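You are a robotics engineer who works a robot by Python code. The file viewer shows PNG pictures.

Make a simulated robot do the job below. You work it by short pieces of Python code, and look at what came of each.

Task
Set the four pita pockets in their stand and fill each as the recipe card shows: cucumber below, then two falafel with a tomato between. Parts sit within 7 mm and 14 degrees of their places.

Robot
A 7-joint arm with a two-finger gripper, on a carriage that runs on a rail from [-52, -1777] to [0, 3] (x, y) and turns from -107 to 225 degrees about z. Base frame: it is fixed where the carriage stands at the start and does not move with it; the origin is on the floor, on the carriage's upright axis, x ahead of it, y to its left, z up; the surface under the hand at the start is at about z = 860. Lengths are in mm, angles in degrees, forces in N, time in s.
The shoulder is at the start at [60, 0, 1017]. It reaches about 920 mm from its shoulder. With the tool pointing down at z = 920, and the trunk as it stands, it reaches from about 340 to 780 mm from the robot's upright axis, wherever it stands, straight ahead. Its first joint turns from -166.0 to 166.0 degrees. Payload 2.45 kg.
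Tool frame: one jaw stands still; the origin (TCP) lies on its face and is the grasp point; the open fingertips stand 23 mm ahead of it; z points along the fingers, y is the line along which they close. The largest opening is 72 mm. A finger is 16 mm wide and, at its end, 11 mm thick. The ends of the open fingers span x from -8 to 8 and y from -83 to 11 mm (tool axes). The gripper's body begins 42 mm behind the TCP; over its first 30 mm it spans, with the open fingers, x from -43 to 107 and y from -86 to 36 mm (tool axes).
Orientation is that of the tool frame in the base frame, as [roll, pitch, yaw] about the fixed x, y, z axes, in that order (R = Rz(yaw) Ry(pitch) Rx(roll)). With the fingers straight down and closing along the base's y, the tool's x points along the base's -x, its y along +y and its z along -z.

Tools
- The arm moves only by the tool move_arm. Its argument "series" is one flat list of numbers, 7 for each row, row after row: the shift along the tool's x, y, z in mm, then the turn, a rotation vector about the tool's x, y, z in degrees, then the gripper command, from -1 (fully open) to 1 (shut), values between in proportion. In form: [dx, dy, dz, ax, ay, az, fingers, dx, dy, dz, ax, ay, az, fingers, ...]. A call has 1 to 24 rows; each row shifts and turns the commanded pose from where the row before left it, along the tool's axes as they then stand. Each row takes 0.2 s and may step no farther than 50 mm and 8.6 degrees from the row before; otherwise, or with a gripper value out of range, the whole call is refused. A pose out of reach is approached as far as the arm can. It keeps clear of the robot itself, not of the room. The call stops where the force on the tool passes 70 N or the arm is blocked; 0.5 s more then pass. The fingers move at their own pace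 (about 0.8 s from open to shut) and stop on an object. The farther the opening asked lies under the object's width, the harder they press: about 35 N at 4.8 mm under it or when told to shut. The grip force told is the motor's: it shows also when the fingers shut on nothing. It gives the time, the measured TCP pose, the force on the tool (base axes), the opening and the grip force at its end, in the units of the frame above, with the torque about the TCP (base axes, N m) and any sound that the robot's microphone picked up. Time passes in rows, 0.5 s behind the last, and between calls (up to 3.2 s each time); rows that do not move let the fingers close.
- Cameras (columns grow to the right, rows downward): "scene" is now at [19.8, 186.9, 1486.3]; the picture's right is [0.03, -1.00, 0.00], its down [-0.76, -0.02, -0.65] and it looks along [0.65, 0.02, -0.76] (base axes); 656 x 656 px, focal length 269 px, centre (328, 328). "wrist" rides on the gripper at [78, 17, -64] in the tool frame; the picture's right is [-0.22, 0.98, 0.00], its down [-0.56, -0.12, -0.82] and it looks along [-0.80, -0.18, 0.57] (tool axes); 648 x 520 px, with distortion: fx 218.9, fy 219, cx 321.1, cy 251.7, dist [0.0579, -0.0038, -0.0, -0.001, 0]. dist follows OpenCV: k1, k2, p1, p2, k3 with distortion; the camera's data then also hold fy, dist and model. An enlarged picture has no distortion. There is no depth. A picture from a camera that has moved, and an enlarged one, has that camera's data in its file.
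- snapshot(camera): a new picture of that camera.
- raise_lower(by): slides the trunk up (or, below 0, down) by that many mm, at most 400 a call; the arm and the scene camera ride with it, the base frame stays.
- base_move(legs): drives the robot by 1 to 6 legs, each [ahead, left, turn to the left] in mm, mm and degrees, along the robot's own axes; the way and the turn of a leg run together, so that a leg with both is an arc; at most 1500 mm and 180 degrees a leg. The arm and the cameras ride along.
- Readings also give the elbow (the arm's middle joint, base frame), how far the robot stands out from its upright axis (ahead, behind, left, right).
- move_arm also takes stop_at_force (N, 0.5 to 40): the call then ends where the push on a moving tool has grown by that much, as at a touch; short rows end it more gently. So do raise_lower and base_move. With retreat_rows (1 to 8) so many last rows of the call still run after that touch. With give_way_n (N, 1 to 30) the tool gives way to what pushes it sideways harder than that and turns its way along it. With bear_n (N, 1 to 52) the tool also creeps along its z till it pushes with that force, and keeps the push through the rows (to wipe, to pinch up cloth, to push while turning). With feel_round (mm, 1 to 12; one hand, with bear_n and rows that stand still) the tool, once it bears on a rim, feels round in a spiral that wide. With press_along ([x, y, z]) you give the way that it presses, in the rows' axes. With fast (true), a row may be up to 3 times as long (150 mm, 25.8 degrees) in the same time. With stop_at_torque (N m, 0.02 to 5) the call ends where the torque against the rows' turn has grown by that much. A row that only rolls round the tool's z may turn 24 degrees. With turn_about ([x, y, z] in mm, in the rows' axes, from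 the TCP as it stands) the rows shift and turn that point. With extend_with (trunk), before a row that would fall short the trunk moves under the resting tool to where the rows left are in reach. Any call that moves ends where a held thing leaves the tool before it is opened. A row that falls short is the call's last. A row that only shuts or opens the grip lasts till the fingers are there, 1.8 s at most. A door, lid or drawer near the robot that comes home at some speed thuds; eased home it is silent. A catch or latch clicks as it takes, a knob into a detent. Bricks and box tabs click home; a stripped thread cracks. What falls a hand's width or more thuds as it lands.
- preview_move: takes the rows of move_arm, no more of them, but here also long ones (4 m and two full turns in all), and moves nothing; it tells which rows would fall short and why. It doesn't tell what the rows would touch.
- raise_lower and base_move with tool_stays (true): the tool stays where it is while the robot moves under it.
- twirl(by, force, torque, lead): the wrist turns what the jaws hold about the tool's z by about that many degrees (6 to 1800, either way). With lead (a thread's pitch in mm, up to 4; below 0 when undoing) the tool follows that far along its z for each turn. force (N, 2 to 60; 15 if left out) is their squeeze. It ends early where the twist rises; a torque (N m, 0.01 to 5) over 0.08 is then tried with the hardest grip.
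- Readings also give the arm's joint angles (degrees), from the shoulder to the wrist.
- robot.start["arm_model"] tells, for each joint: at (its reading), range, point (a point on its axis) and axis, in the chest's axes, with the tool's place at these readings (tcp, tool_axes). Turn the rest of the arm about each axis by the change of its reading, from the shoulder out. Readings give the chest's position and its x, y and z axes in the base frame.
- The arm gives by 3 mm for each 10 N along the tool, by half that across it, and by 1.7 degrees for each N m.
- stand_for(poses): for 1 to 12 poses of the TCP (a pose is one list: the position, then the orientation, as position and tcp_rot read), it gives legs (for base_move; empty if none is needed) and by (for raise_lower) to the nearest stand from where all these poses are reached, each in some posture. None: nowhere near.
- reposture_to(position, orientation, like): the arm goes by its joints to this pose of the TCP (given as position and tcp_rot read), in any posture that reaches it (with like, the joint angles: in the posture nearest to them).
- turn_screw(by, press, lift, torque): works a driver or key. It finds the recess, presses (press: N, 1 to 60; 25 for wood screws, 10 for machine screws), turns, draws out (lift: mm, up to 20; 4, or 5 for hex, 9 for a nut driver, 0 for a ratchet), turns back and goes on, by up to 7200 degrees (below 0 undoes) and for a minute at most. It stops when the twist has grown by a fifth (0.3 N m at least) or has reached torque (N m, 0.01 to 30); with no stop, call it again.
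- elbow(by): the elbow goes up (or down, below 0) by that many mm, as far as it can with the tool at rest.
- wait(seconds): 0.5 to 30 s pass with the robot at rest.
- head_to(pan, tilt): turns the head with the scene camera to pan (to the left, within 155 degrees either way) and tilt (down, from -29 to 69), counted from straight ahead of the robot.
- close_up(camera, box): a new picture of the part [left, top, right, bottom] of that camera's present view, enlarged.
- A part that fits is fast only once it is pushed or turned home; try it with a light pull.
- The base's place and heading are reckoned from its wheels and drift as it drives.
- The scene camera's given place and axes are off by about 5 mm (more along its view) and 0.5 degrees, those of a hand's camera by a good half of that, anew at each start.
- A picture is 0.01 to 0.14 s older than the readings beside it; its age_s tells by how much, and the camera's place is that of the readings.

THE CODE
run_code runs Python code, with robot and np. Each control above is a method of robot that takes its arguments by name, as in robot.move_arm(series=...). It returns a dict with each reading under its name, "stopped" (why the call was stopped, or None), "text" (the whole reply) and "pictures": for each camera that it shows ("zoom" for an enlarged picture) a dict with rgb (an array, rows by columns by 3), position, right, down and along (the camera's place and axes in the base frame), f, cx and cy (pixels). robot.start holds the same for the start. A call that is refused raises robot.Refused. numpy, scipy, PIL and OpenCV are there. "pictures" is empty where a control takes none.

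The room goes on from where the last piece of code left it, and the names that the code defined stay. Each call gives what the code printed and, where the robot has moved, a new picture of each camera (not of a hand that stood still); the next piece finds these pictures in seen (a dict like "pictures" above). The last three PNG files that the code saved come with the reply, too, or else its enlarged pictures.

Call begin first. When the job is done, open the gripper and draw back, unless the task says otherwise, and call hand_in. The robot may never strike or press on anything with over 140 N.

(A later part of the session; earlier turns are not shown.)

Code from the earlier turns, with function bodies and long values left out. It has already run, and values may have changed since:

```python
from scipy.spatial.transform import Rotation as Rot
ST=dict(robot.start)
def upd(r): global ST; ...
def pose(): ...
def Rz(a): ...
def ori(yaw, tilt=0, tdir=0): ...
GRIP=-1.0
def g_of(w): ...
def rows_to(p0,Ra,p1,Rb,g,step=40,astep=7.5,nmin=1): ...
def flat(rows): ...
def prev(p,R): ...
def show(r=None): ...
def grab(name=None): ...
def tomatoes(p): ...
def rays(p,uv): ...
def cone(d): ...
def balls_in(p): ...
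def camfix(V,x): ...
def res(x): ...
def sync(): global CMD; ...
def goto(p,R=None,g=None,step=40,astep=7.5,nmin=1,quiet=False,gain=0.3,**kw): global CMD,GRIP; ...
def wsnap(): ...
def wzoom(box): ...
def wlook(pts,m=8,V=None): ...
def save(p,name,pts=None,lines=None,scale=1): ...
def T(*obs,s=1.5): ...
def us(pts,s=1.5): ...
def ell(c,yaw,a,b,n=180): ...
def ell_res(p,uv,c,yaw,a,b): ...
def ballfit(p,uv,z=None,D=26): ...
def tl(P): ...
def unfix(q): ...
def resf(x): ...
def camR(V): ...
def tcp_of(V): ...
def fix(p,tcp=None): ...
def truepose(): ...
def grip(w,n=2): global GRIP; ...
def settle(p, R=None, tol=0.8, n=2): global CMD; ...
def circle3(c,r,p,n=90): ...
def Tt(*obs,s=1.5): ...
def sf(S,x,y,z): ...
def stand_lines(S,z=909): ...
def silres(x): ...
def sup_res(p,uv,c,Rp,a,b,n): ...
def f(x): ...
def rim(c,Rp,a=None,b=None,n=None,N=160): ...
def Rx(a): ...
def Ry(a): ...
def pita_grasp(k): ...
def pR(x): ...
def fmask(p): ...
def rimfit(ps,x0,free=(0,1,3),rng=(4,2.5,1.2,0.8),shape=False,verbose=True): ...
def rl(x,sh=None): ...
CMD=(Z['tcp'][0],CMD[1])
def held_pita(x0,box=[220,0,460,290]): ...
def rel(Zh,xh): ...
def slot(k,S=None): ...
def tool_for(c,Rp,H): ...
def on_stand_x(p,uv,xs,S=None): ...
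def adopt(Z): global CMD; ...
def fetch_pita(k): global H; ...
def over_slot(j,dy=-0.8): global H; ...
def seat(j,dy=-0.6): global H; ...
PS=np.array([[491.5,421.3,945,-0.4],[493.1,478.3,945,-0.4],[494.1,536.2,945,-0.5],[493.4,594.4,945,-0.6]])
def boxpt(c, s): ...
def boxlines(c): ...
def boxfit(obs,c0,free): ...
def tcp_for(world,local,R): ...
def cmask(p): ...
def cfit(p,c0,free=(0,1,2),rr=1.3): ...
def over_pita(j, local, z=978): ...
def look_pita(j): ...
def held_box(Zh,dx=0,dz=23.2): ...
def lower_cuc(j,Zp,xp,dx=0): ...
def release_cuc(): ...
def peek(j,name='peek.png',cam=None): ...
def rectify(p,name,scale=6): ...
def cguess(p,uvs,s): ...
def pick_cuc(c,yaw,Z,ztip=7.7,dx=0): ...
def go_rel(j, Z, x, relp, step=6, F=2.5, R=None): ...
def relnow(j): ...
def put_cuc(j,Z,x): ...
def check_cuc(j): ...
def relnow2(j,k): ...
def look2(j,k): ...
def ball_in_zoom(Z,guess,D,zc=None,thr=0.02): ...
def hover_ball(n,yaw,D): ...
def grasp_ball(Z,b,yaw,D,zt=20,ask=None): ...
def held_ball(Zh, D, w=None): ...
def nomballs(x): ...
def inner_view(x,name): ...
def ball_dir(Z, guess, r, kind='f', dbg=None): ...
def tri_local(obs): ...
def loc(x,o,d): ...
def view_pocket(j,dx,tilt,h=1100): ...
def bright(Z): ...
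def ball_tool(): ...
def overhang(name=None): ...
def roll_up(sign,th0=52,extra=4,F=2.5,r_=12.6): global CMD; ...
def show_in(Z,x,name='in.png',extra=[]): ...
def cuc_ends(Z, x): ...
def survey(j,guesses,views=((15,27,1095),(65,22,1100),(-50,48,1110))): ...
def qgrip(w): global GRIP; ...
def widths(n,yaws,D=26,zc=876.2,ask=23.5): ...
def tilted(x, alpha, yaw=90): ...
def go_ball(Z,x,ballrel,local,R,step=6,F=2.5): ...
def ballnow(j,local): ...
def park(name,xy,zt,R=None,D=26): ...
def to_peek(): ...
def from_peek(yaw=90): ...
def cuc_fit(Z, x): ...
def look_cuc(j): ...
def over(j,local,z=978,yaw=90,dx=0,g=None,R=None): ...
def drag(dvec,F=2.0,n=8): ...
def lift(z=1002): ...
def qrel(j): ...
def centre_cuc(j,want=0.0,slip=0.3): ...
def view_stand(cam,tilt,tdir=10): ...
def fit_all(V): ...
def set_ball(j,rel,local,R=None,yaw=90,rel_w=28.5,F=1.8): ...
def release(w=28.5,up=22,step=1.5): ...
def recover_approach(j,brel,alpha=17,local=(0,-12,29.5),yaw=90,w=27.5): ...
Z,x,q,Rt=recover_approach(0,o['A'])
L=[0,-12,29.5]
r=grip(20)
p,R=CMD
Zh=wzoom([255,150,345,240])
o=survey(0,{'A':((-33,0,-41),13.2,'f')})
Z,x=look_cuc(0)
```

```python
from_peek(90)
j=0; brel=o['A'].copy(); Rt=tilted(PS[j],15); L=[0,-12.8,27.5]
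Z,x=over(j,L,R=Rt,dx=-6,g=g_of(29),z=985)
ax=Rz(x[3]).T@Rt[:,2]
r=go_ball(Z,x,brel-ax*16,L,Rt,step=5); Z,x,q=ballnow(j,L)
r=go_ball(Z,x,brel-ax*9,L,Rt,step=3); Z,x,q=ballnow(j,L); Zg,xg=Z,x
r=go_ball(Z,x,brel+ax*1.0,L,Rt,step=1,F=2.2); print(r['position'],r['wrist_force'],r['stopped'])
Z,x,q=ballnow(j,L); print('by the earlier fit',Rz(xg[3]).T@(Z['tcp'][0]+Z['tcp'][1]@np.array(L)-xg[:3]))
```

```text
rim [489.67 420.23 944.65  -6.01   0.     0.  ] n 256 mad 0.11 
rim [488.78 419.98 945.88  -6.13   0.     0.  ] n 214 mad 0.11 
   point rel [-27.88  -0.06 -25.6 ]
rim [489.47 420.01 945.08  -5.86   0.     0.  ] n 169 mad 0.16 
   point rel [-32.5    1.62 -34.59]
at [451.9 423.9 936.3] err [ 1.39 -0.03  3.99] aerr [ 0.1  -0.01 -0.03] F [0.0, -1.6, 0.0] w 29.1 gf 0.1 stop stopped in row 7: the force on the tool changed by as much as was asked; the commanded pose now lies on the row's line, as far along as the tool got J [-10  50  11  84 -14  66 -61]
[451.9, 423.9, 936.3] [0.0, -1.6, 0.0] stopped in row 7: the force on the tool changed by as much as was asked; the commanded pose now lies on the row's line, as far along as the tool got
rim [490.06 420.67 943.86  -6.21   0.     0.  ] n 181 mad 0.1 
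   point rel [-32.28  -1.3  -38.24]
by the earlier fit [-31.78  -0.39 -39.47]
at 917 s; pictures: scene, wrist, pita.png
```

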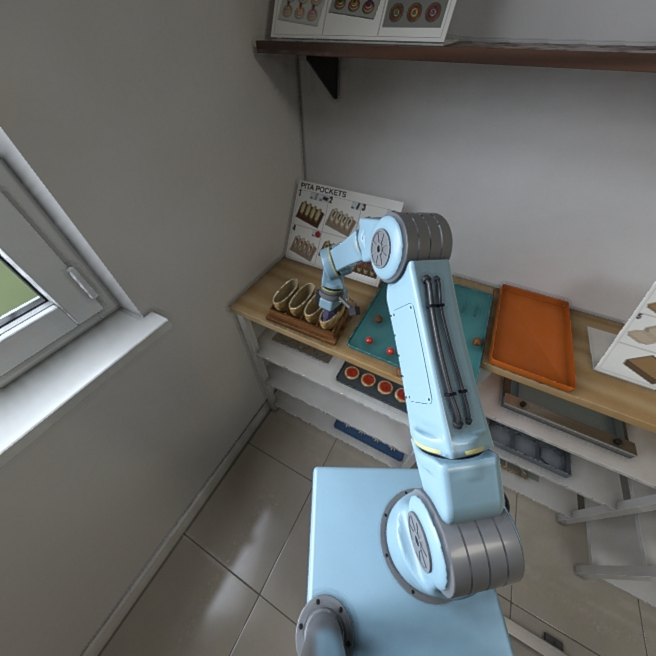

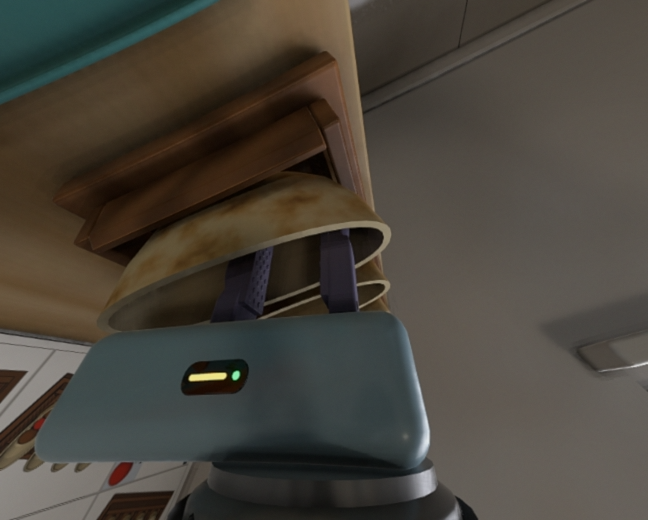

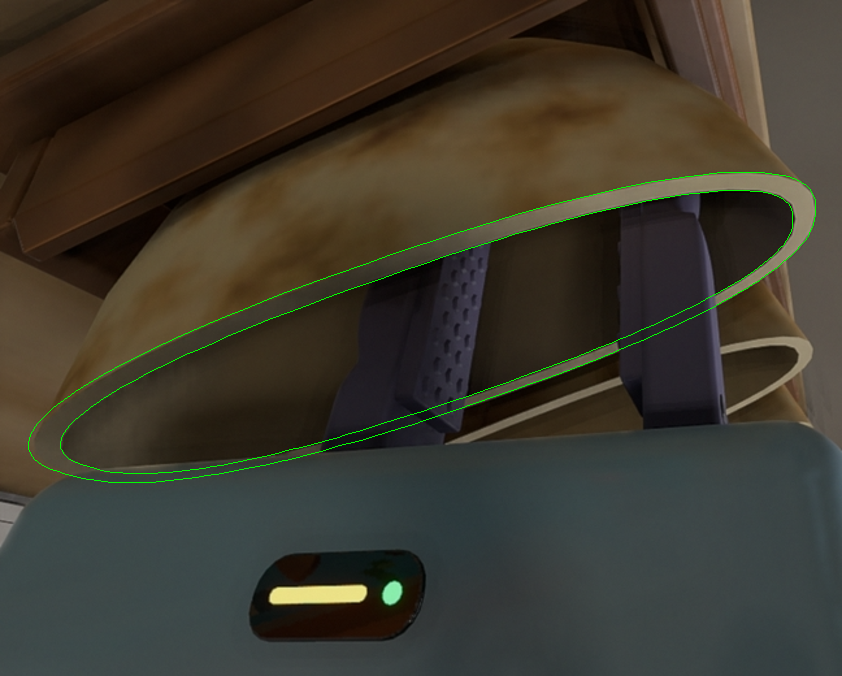

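```python
p,R=CMD
r=goto(p+R[:,2]*4.0+Rz(x[3])@np.array([0,0.8,0]),R,step=0.8,gain=0,stop_at_force=4.5); 
r=upd(robot.wait(seconds=0.5)); print(r['wrist_force'],r['position'])
Z,x2,q=ballnow(j,L); print('by the earlier fit',Rz(xg[3]).T@(Z['tcp'][0]+Z['tcp'][1]@np.array(L)-xg[:3]))
```

```text
at [451.9 424.9 935.8] err [0.94 0.09 3.36] aerr [0. 0. 0.] F [1.9, 0.8, 0.0] w 29.1 gf 0.1 stop stopped in row 6: the force on the tool changed by as much as was asked; the commanded pose now lies on the row's line, as far along as the tool got J [-10  50  11  84 -15  66 -61]
[0.9, -0.1, 0.1] [451.9, 424.8, 935.8]
rim [490.04 419.9  946.53  -6.     0.     0.  ] n 129 mad 0.27 
   point rel [-33.07   0.74 -40.35]
by the earlier fit [-32.49   0.77 -38.9 ]
at 920 s; pictures: scene, wrist, pita.png
```

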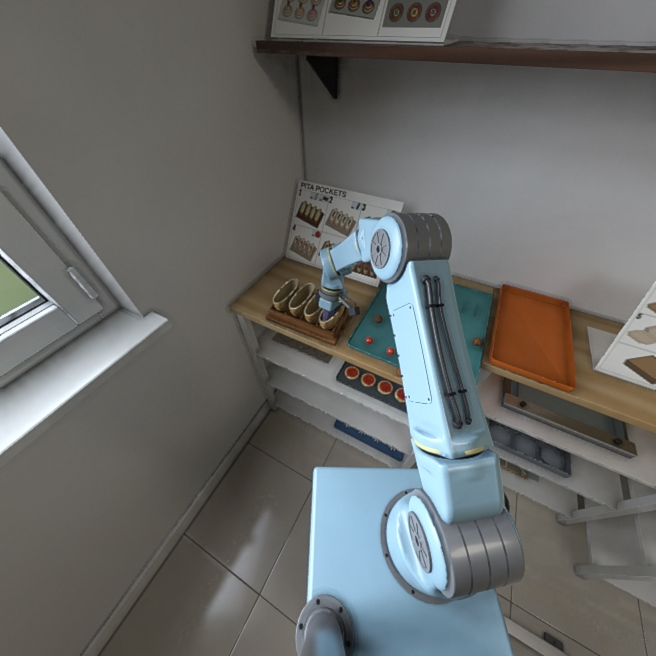

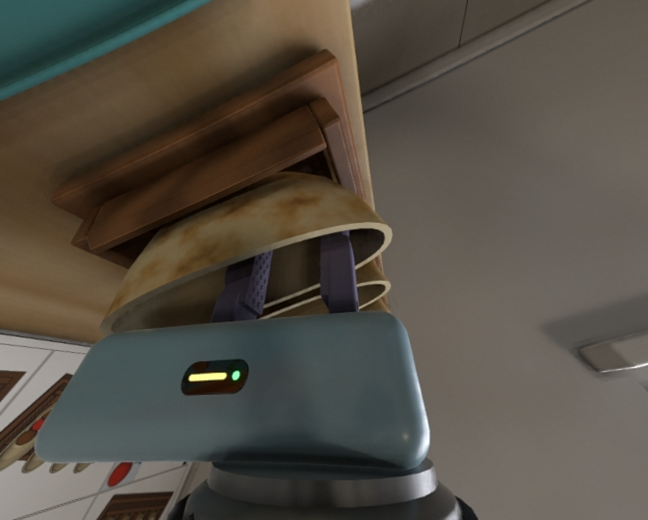

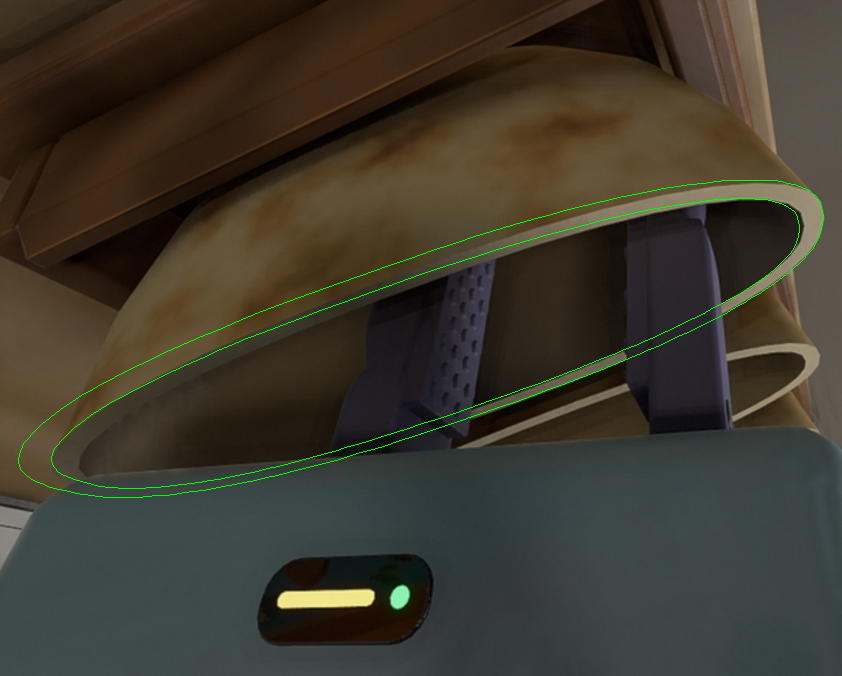

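```python
sync(); r=grip(20.5,n=1); w0=r['width']
p,R=CMD; Rp=Rz(xg[3])
steps=[Rp@np.array(v) for v in ([1.5,0,4],[4,0,4],[7,0,0.5],[6,0,0])]
r=upd(robot.move_arm(series=flat([list(R.T@d)+[0,0,0,GRIP] for d in steps]))); sync()
print(r['width'],r['grasp_force'],r['stopped'],r['wrist_force'])
Z,x,q=ballnow(j,[0,-11,30])
```

```text
grip ask 20.5 -> 20.8 gf 0.0 F [-1.2, 0.9, 0.1] stopped in row 1: the held thing left the tool; the commanded pose is now the measured one
20.8 0.1 None [0.5, 0.0, 0.5]
rim [487.29 418.22 947.27  -8.02   0.     0.  ] n 173 mad 0.22 
   point rel [-14.35   1.74 -31.82]
at 923 s; pictures: scene, wrist, pita.png
```

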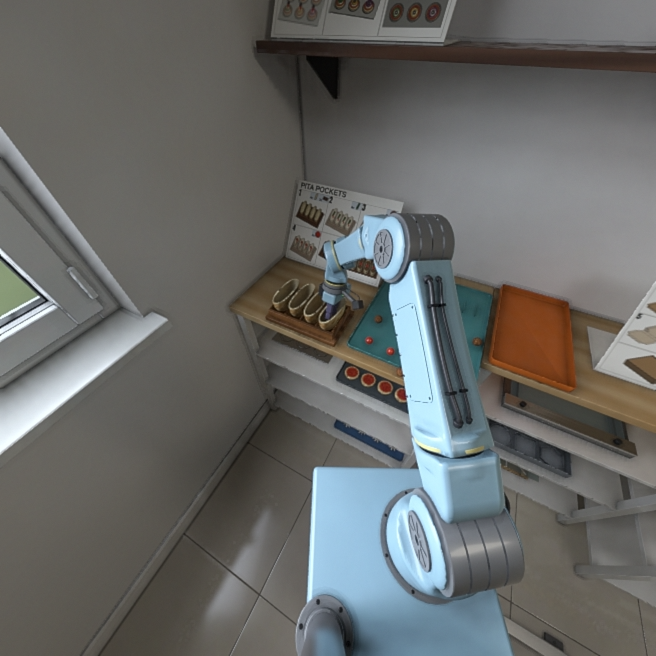

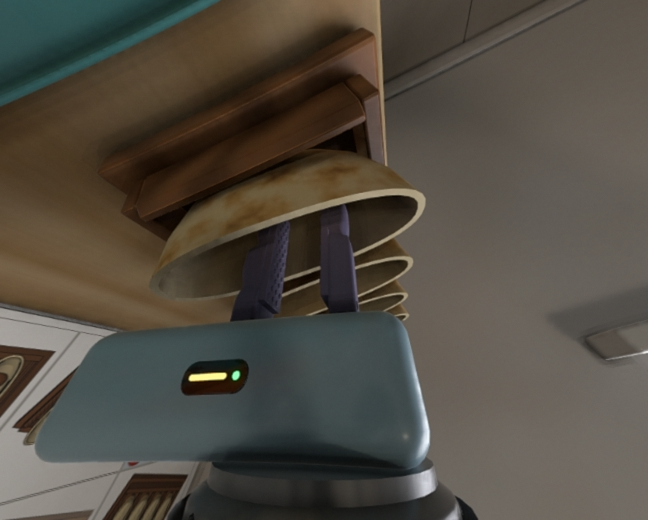

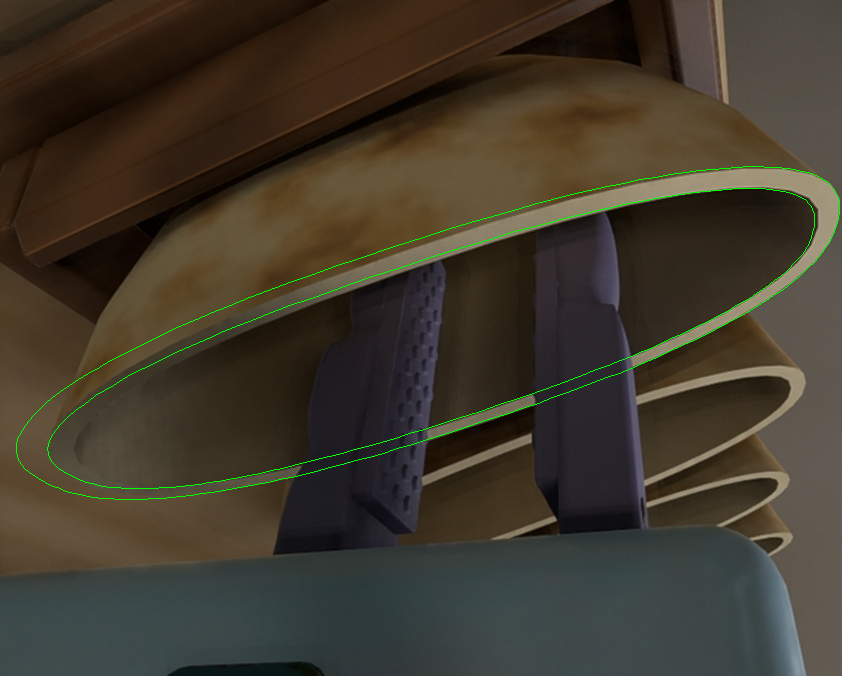

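```python
p,R=CMD; goto([p[0],p[1],1005],R,step=12,gain=0.1,quiet=True)
PS[0,:2]=[488,419]; PS[0,3]=-7
to_peek(); Z,x=look_cuc(0); o=survey(0,{'A':((-33,0,-42),13.2,'f')})
```

```text
rim [488.04 420.07 945.54  -6.77   0.     0.  ] n 227 mad 0.08 
pocket 0 rel slot [-5.51 -2.43] cucumber centre [2.16 0.52] size 43.2 11.8
rim [487.78 420.32 943.86  -7.03   0.     0.  ] n 234 mad 0.08 
   cucumber (array([-19.39,  23.65]), array([-5.51,  6.27]))
rim [485.28 419.85 943.89  -6.97   0.     0.  ] n 238 mad 0.09 
   cucumber (array([-18.87,  24.02]), array([-5.43,  6.41]))
rim [488.51 421.53 944.02  -7.05   0.     0.  ] n 306 mad 0.12 
   cucumber (array([-18.04,  23.17]), array([-5.45,  5.44]))
A [-33.34  -0.13 -41.32] [0.1, 0.1, 0.1] off nominal 9.4
at 931 s; pictures: scene, wrist, v0.png, v1.png, v2.png
```

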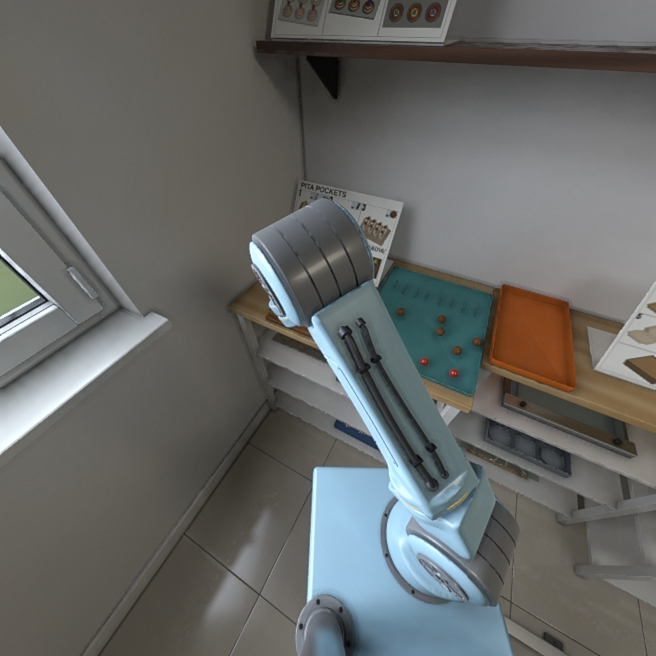

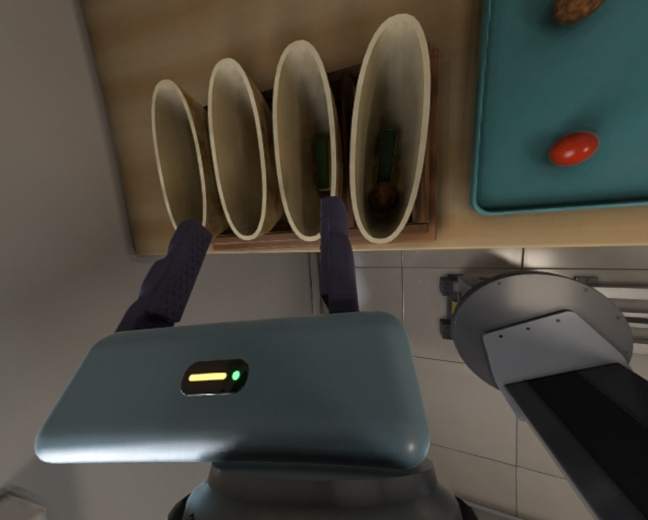

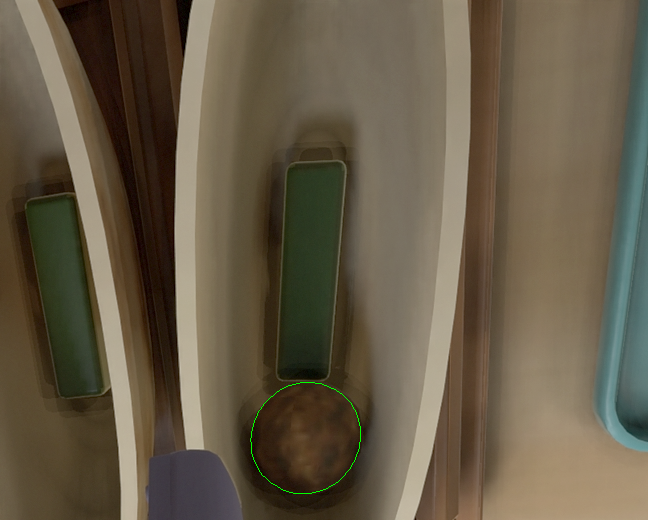

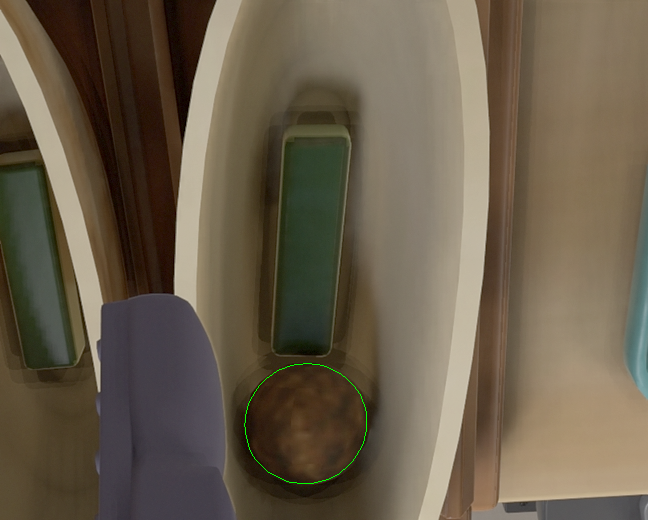

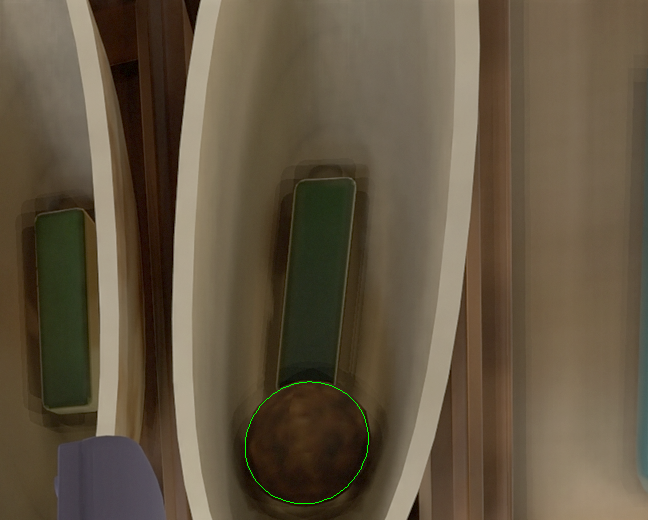

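```python
from_peek(90)
j=0; Rt=tilted(PS[j],12); TIP=[0,0,23]
Z,x=over(j,TIP,R=Rt,dx=-25,g=g_of(30),z=985)
r=go_ball(Z,x,[-39,0,-12],TIP,Rt,step=5); Z,x,q=ballnow(j,TIP)
r=go_ball(Z,x,[-42.5,0,-23],TIP,Rt,step=3); Z,x,q=ballnow(j,TIP); Zg,xg=Z,x
adopt(Z)
for w in ([-42.7,0,-29.5],[-41.5,0,-32.5],[-39.5,0,-35.5],[-37,0,-38],[-34,0,-39]):
    t=tcp_for(xg[:3]+Rz(xg[3])@np.array(w,float),TIP,Rt)
    r=goto(t,Rt,step=1,gain=0,stop_at_force=4,quiet=True); p,R=pose()
    print(w,Rz(xg[3]).T@(p+R@np.array(TIP)-xg[:3]),r['wrist_force'],bool(r['stopped']))
    if r['stopped']: break
Z,x,q=ballnow(j,TIP)
```

```text
rim [486.   422.05 943.81  -7.04   0.     0.  ] n 247 mad 0.12 
rim [486.32 420.78 944.82  -7.1    0.     0.  ] n 248 mad 0.12 
   point rel [-39.5    0.76 -12.84]
rim [486.77 421.13 944.28  -7.24   0.     0.  ] n 197 mad 0.09 
   point rel [-41.81  -1.36 -22.75]
[-42.7, 0, -29.5] [-43.65  -1.04 -29.07] [0.1, 0.5, 0.1] False
[-41.5, 0, -32.5] [-43.05   0.65 -30.97] [-0.6, -0.4, 2.7] False
at [447.9 426.8 934.4] err [-4.44  1.26  3.13] aerr [-0.2   0.02 -0.13] F [0.1, 0.4, 2.2] w 30.4 gf 0.1 stop stopped in row 4: the force on the tool changed by as much as was asked; the commanded pose now lies on the row's line, as far along as the tool got J [-12  49   9  86 -14  62 -58]
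[-39.5, 0, -35.5] [-44.06   0.62 -32.37] [0.1, 0.4, 2.2] True
rim [487.09 421.58 945.5   -6.09   0.     0.  ] n 213 mad 0.25 
   point rel [-42.44   0.48 -33.1 ]
at 944 s; pictures: scene, wrist, pita.png
```

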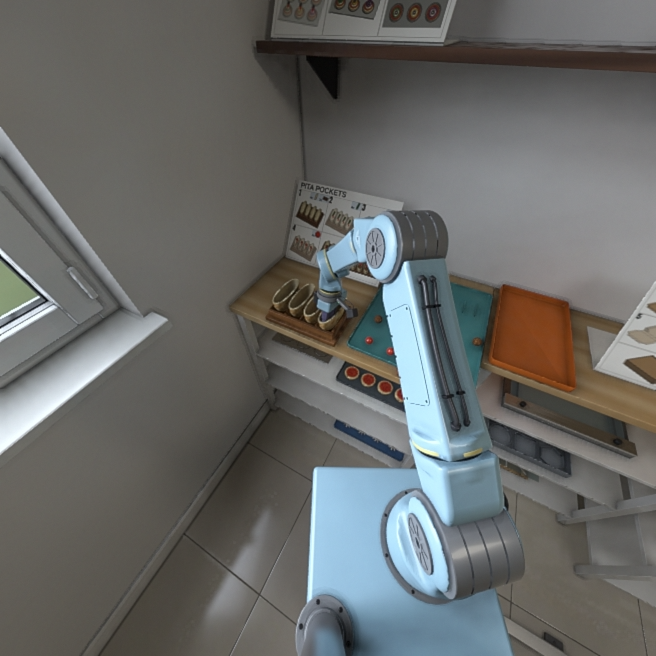

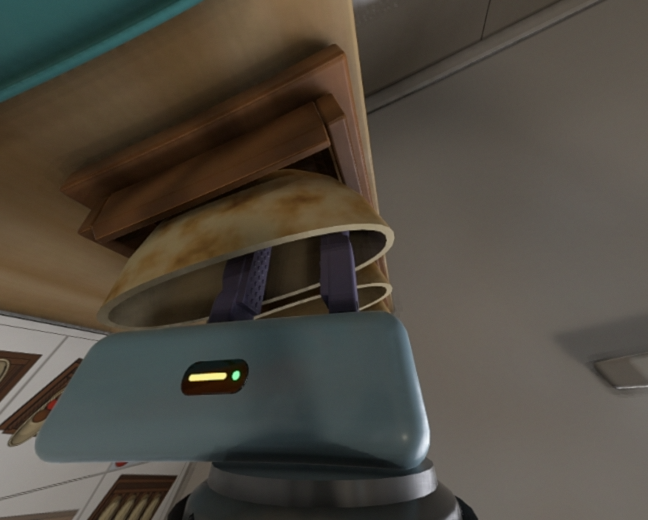

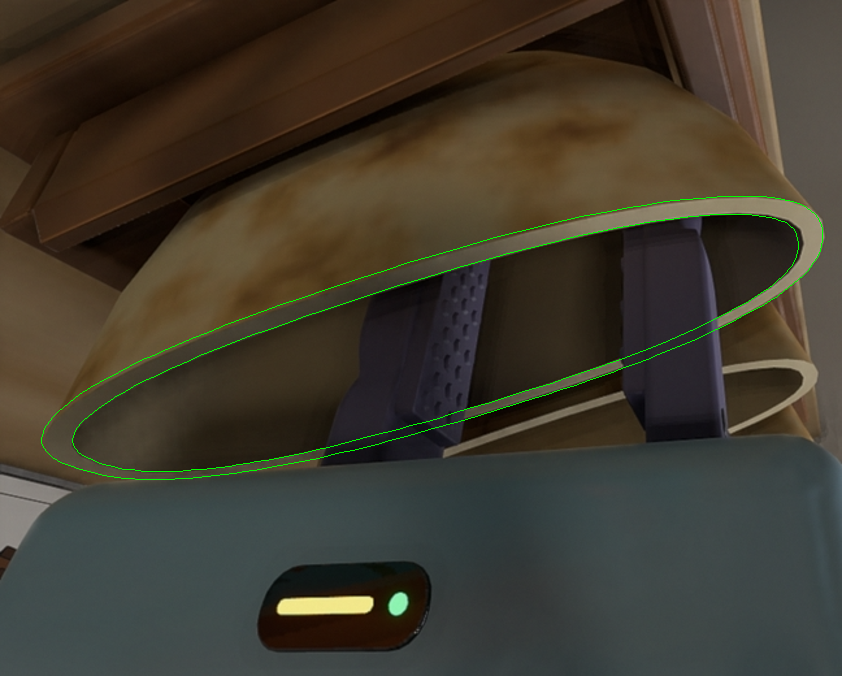

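```python
Rp=Rz(xg[3])
for k in range(3):
    p,R=CMD; r=goto(p+Rp@np.array([3,0,0]),R,step=1,gain=0,stop_at_force=5,quiet=True); p,R=pose()
    print(Rp.T@(p+R@np.array(TIP)-xg[:3]),r['wrist_force'],bool(r['stopped']))
    if r['stopped']: break
Z,x,q=ballnow(j,TIP)
```

```text
[-41.29   0.3  -32.87] [-1.7, 0.1, 3.2] False
[-37.67   0.62 -31.78] [-1.9, 1.0, 3.0] False
[-34.77   0.79 -32.28] [-0.8, 0.1, 0.5] False
rim [489.24 418.33 944.85  -7.48   0.     0.  ] n 49 mad 0.2 
   point rel [-35.55   2.62 -32.32]
at 948 s; pictures: scene, wrist, pita.png
```

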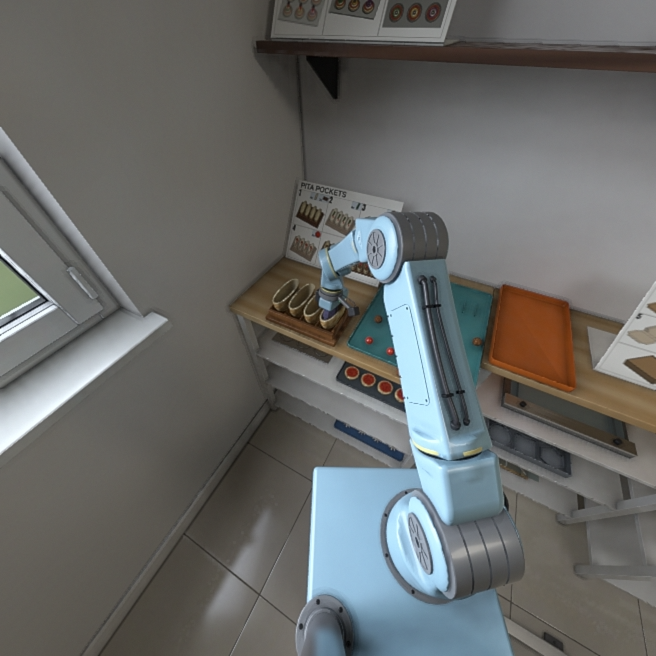

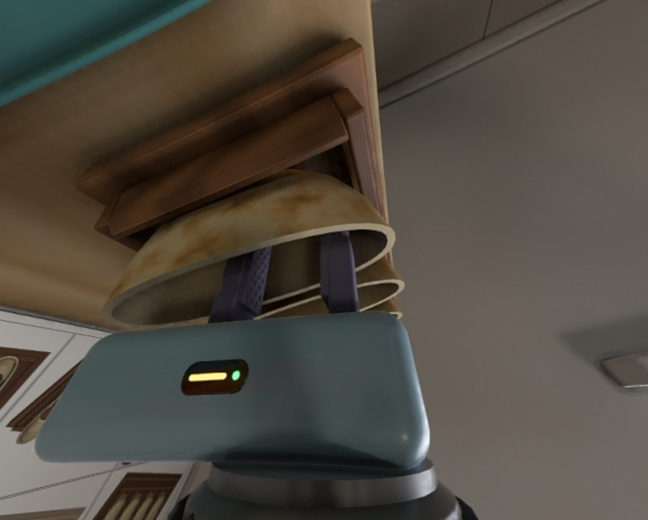

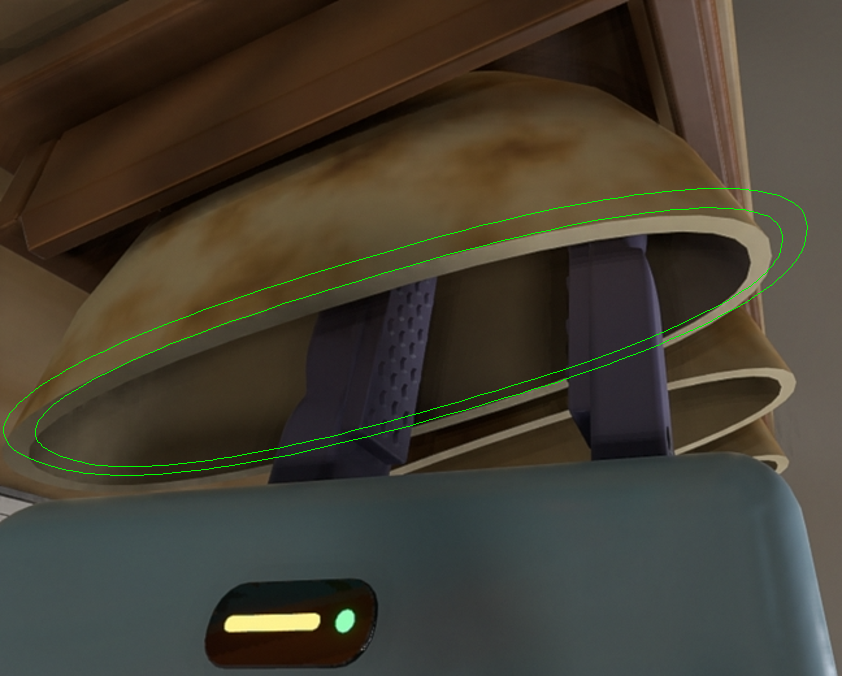

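```python
p,R=CMD; goto(p-R[:,2]*10,R,step=2.5,gain=0,quiet=True); p,R=CMD; goto([p[0]+8,p[1],1005],R,step=12,gain=0.1,quiet=True)
PS[0,:2]=[494,420.5]; PS[0,3]=-6
to_peek(); Z,x=look_cuc(0); o=survey(0,{'A':((-33,0,-42),13.2,'f')})
Rt=tilted(PS[0],-25,-90); t=tcp_for(PS[0,:3]+np.array([-33,0,-41]),[0,-13.1,26.8],Rt); print(t,Rt[:,2]); print(robot.stand_for(poses=[list(t)+list(Rot.from_matrix(Rt).as_euler('xyz',degrees=True))])['text'])
```

```text
rim [495.82 420.33 944.99  -6.     0.     0.  ] n 234 mad 0.08 
pocket 0 rel slot [ 2.27 -2.17] cucumber centre [3.94 0.13] size 42.9 11.7
rim [495.98 420.09 946.81  -6.25   0.     0.  ] n 238 mad 0.08 
   cucumber (array([-17.67,  25.39]), array([-5.62,  5.96]))
rim [494.31 419.73 943.62  -6.09   0.     0.  ] n 250 mad 0.11 
   cucumber (array([-17.36,  25.77]), array([-5.64,  6.16]))
rim [496.79 419.95 943.75  -6.15   0.     0.  ] n 308 mad 0.12 
   cucumber (array([-16.13,  24.88]), array([-5.56,  5.42]))
A [-31.25  -0.08 -43.57] [0.2, 0.1, 0.1] off nominal 9.8
[485.89 417.91 922.75] [-0.42  0.04 -0.91]
legs: []
by: 0.0
at 957 s; pictures: scene, wrist, v0.png, v1.png, v2.png
```

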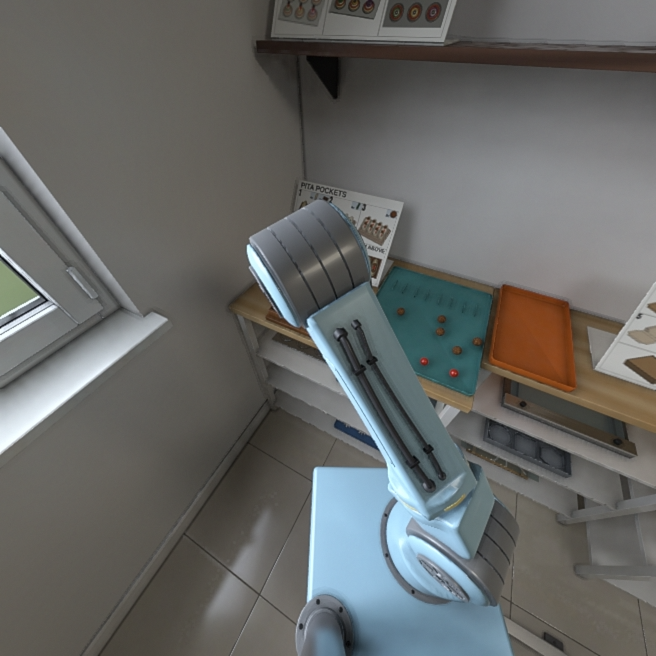

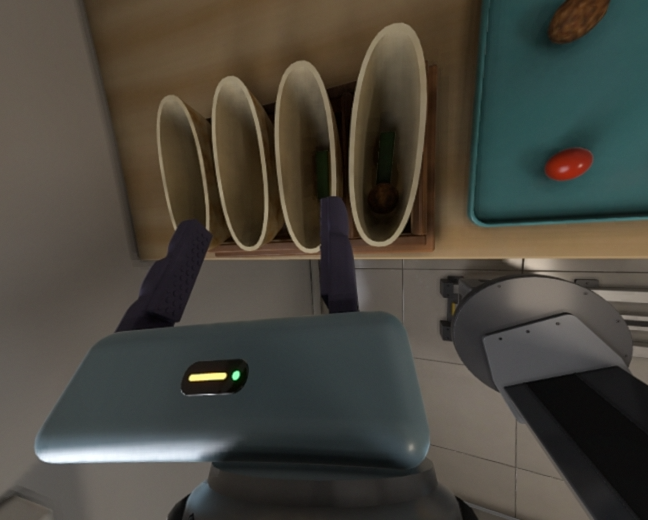

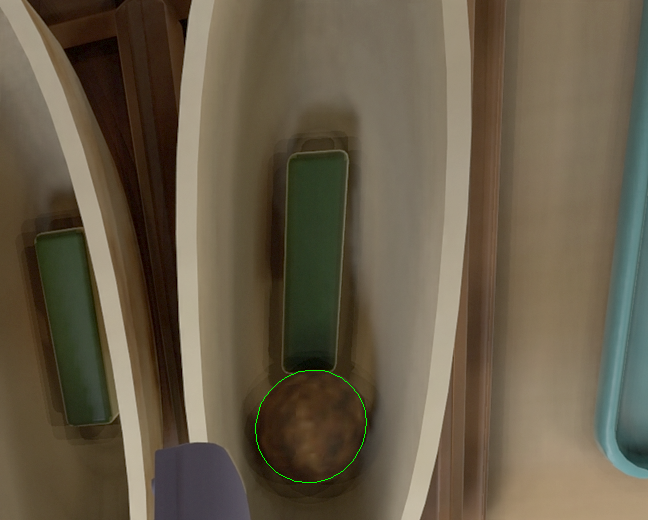

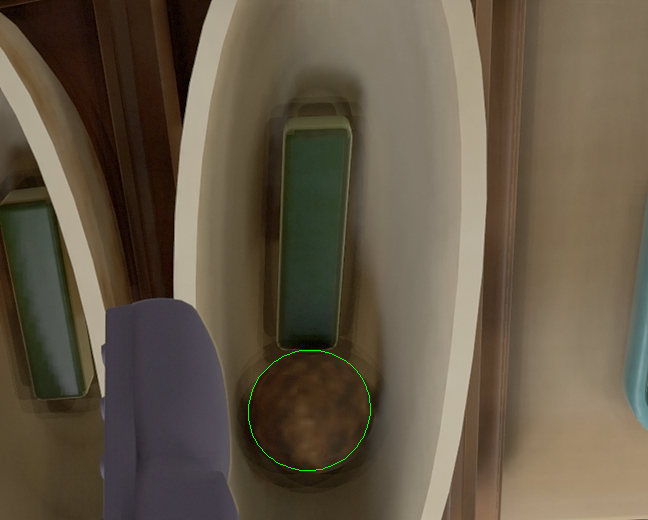

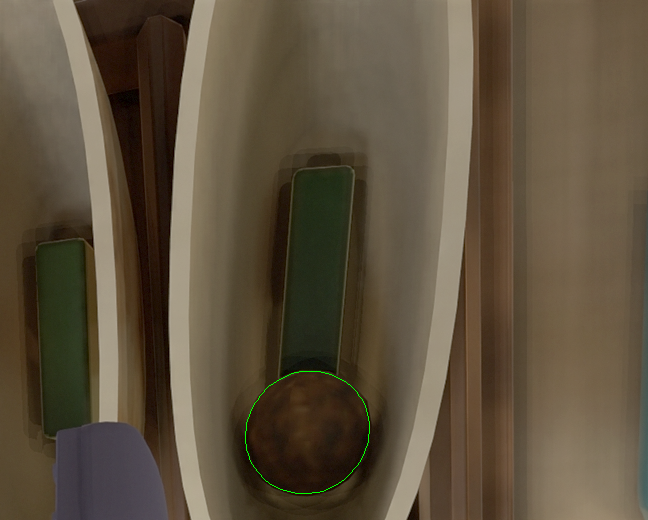

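```python
from_peek(-90)
j=0; brel=o['A'].copy(); Rt=tilted(PS[j],-20,-90); L=[0,-13.4,26.2]
goto([490,430,1030],ori(-60),gain=0.15,quiet=True)
Z,x=over(j,L,R=Rt,dx=-6,g=g_of(27),z=985)
ax=Rz(x[3]).T@Rt[:,2]
r=go_ball(Z,x,brel-ax*22,L,Rt,step=5); Z,x,q=ballnow(j,L)
r=go_ball(Z,x,brel-ax*11,L,Rt,step=3); Z,x,q=ballnow(j,L); Zg,xg=Z,x; print(ST['width'],np.round(ST['joint angles']))
```

```text
rim [493.79 419.87 944.42  -6.07   0.     0.  ] n 297 mad 0.13 
rim [493.08 421.86 945.58  -6.23   0.     0.  ] n 254 mad 0.12 
   point rel [-23.25   0.74 -23.92]
at [485.3 419.2 932.1] err [-1.88 -3.31 -0.28] aerr [ 0.07 -0.31  0.2 ] F [-0.3, 0.1, 0.3] w 27.0 gf 0.0 stop None J [-31  59 -35  75  17  90  81]
rim [493.44 421.21 945.53  -6.32   0.     0.  ] n 246 mad 0.11 
   point rel [-28.34  -1.33 -33.42]
27.0 [-31.  59. -35.  75.  17.  90.  81.]
at 971 s; pictures: scene, wrist, pita.png
```

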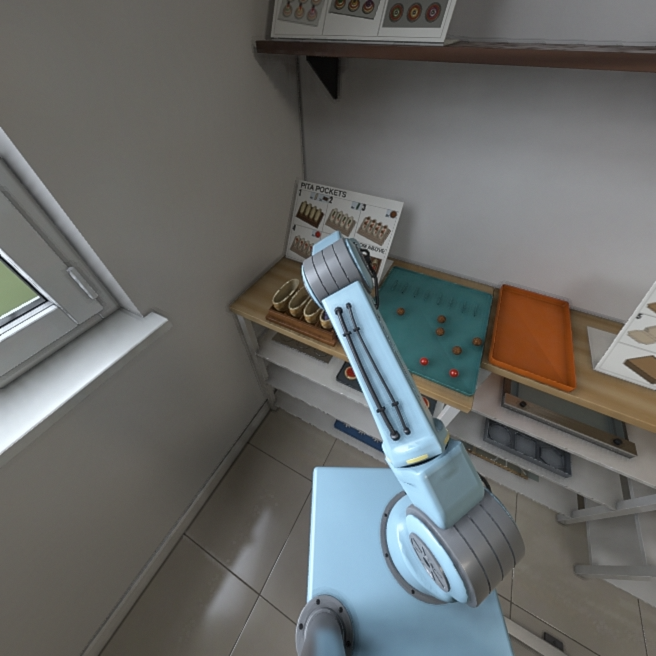

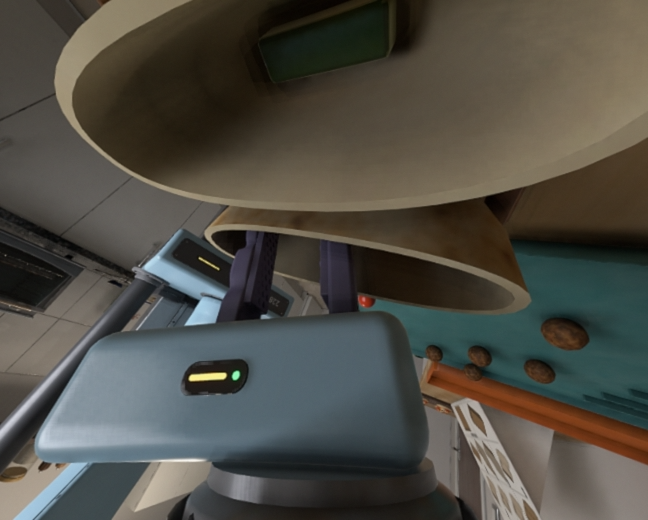

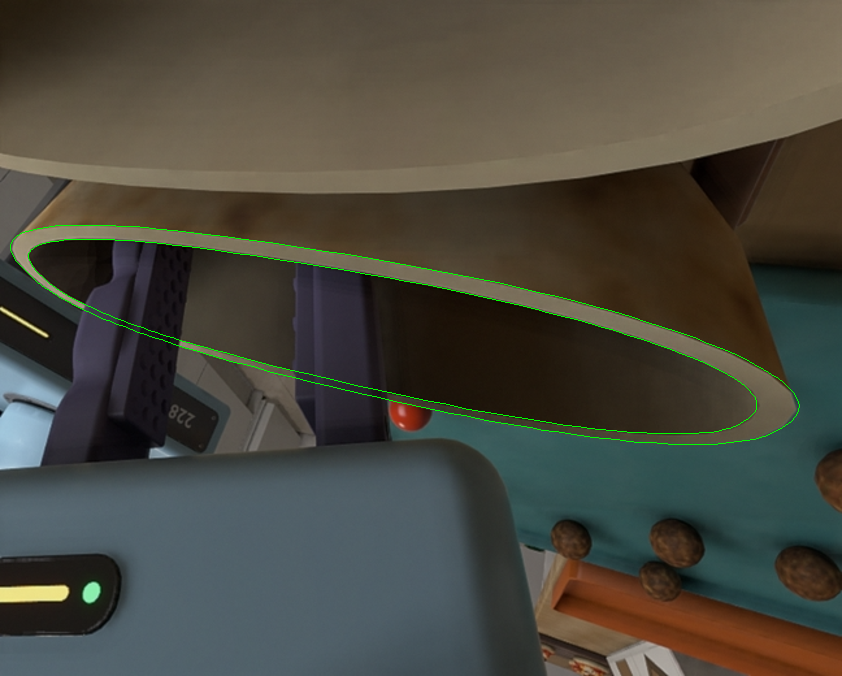

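```python
r=go_ball(Z,x,brel-ax*4,L,Rt,step=2,F=2.2); Z,x,q=ballnow(j,L)
r=go_ball(Z,x,brel+ax*0.5,L,Rt,step=0.8,F=2.2); print(r['wrist_force'],r['stopped'])
Z,x,q=ballnow(j,L)
```

```text
rim [493.56 419.83 944.19  -6.57   0.     0.  ] n 228 mad 0.13 
   point rel [-29.93   0.15 -40.02]
at [482.3 420.3 922.6] err [-1.47 -0.8   2.42] aerr [ 0.16 -0.42  0.2 ] F [0.1, 0.7, 0.0] w 27.0 gf 0.1 stop stopped in row 6: the force on the tool changed by as much as was asked; the commanded pose now lies on the row's line, as far along as the tool got J [-32  60 -35  76  18  88  82]
[0.1, 0.7, 0.0] stopped in row 6: the force on the tool changed by as much as was asked; the commanded pose now lies on the row's line, as far along as the tool got
rim [494.74 421.88 945.71  -6.25   0.     0.  ] n 81 mad 0.2 
   point rel [-31.9   -0.61 -42.18]
at 974 s; pictures: scene, wrist, pita.png
```

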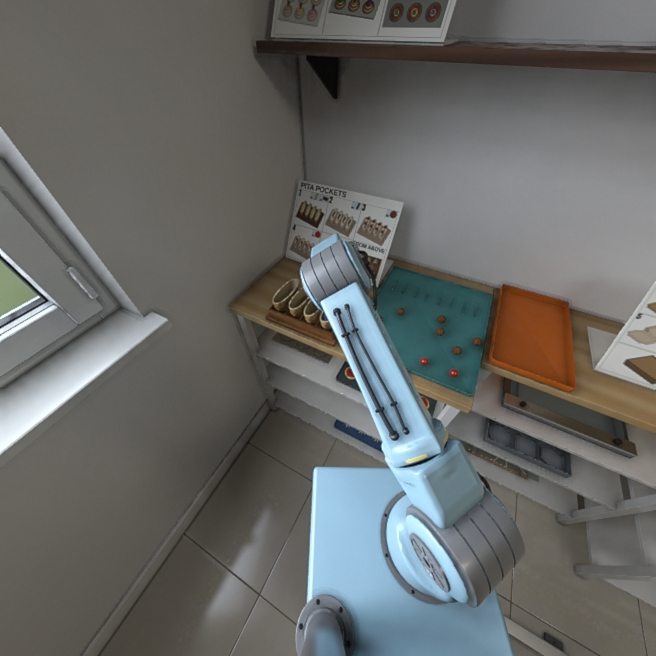

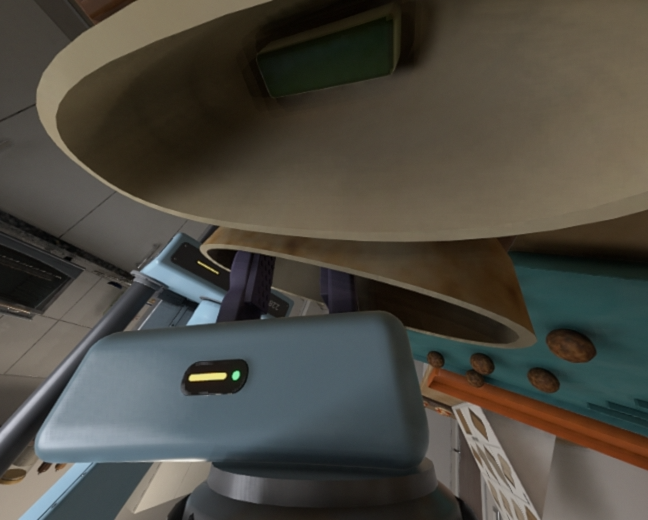

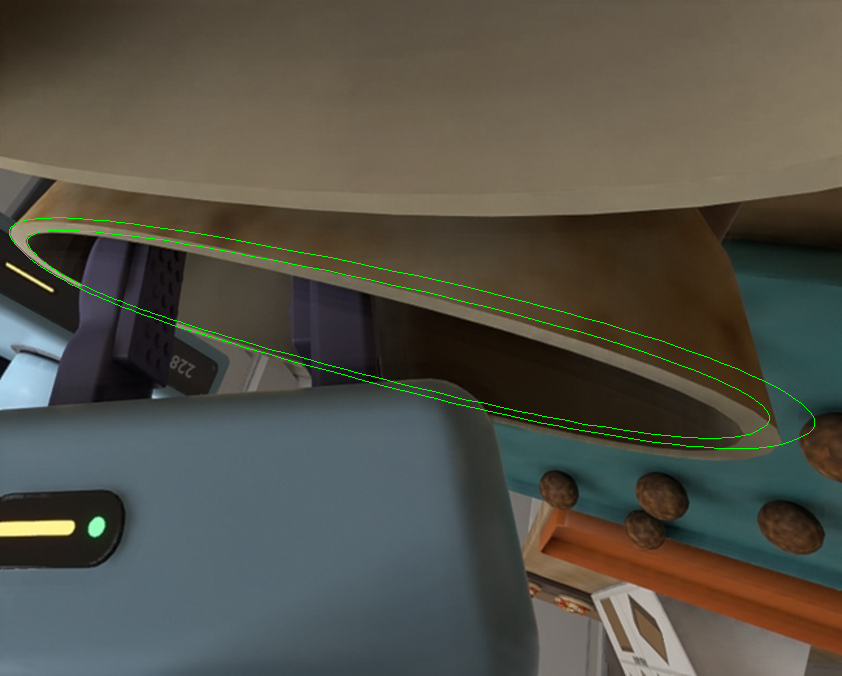

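```python
r=grip(22,n=1)
if r['grasp_force']<4: print('weak')
Z,x,q=ballnow(j,L)
```

```text
grip ask 22 -> 24.4 gf 19.3 F [0.3, 0.2, 0.6] None
rim [493.23 420.5  945.05  -5.99   0.     0.  ] n 235 mad 0.13 
   point rel [-31.57   0.73 -41.82]
at 975 s; pictures: scene, wrist, pita.png
```

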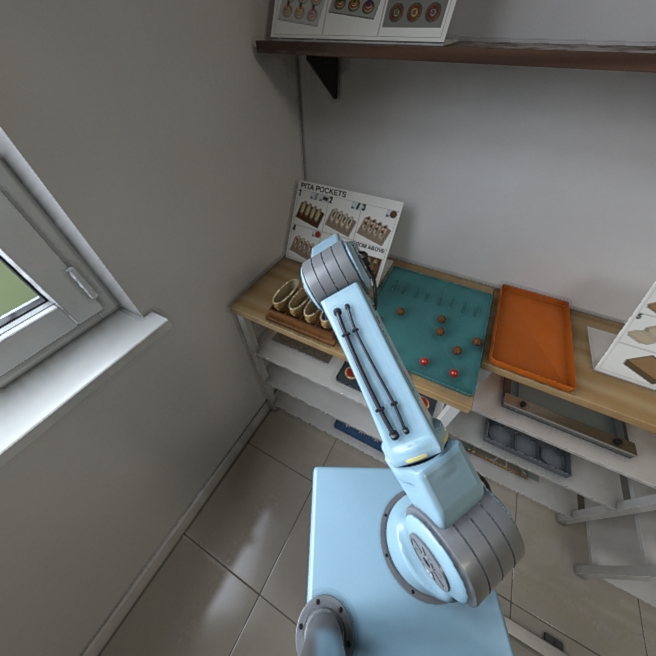

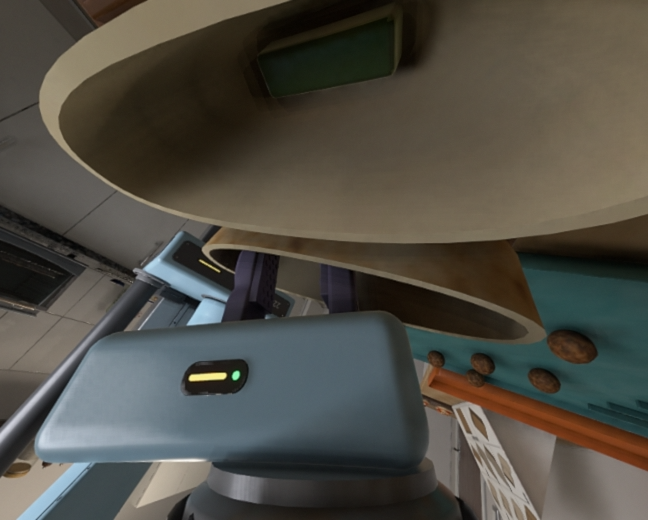

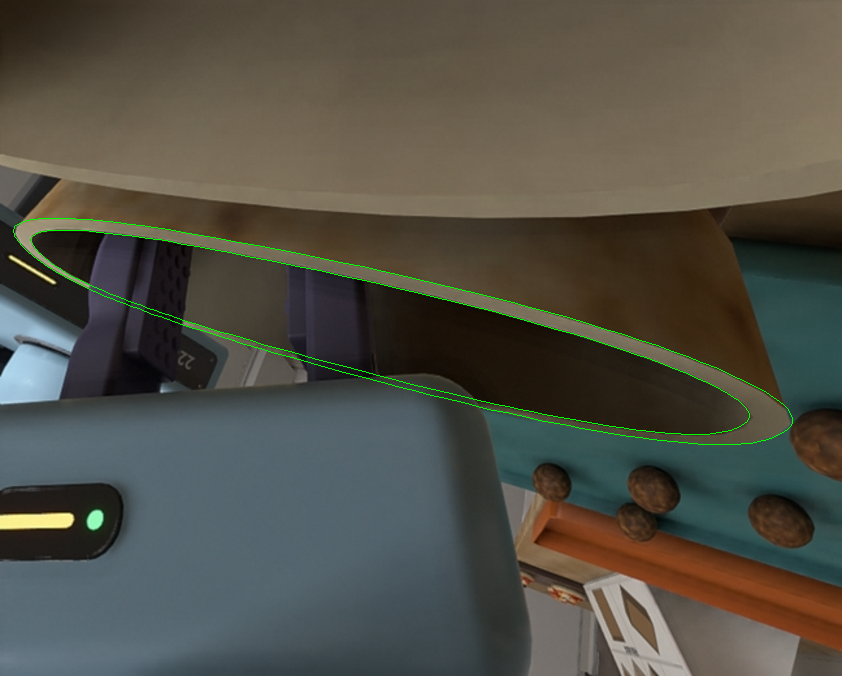

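```python
p,R=CMD
r=goto(p-R[:,2]*20+[3,0,0],R,step=5,gain=0,quiet=True); print(r['width'],r['grasp_force'])
r=upd(robot.wait(seconds=1.5)); print(r['width'],r['grasp_force'])
if r['grasp_force']>8:
    p,R=CMD; r=goto([p[0]+15,p[1],995],R,step=15,gain=0.1,quiet=True); print(r['width'],r['grasp_force'])
    Zh=wzoom([255,150,345,240]); hb=held_ball(Zh,26.4); save(bright(Zh),'h.png')
```

```text
24.4 19.2
24.4 19.3
24.4 19.3
held by size [ 44.21   4.87 -12.57] nearest [12.09 -6.07 30.56] q 0.206
at 979 s; pictures: scene, wrist, h.png
```

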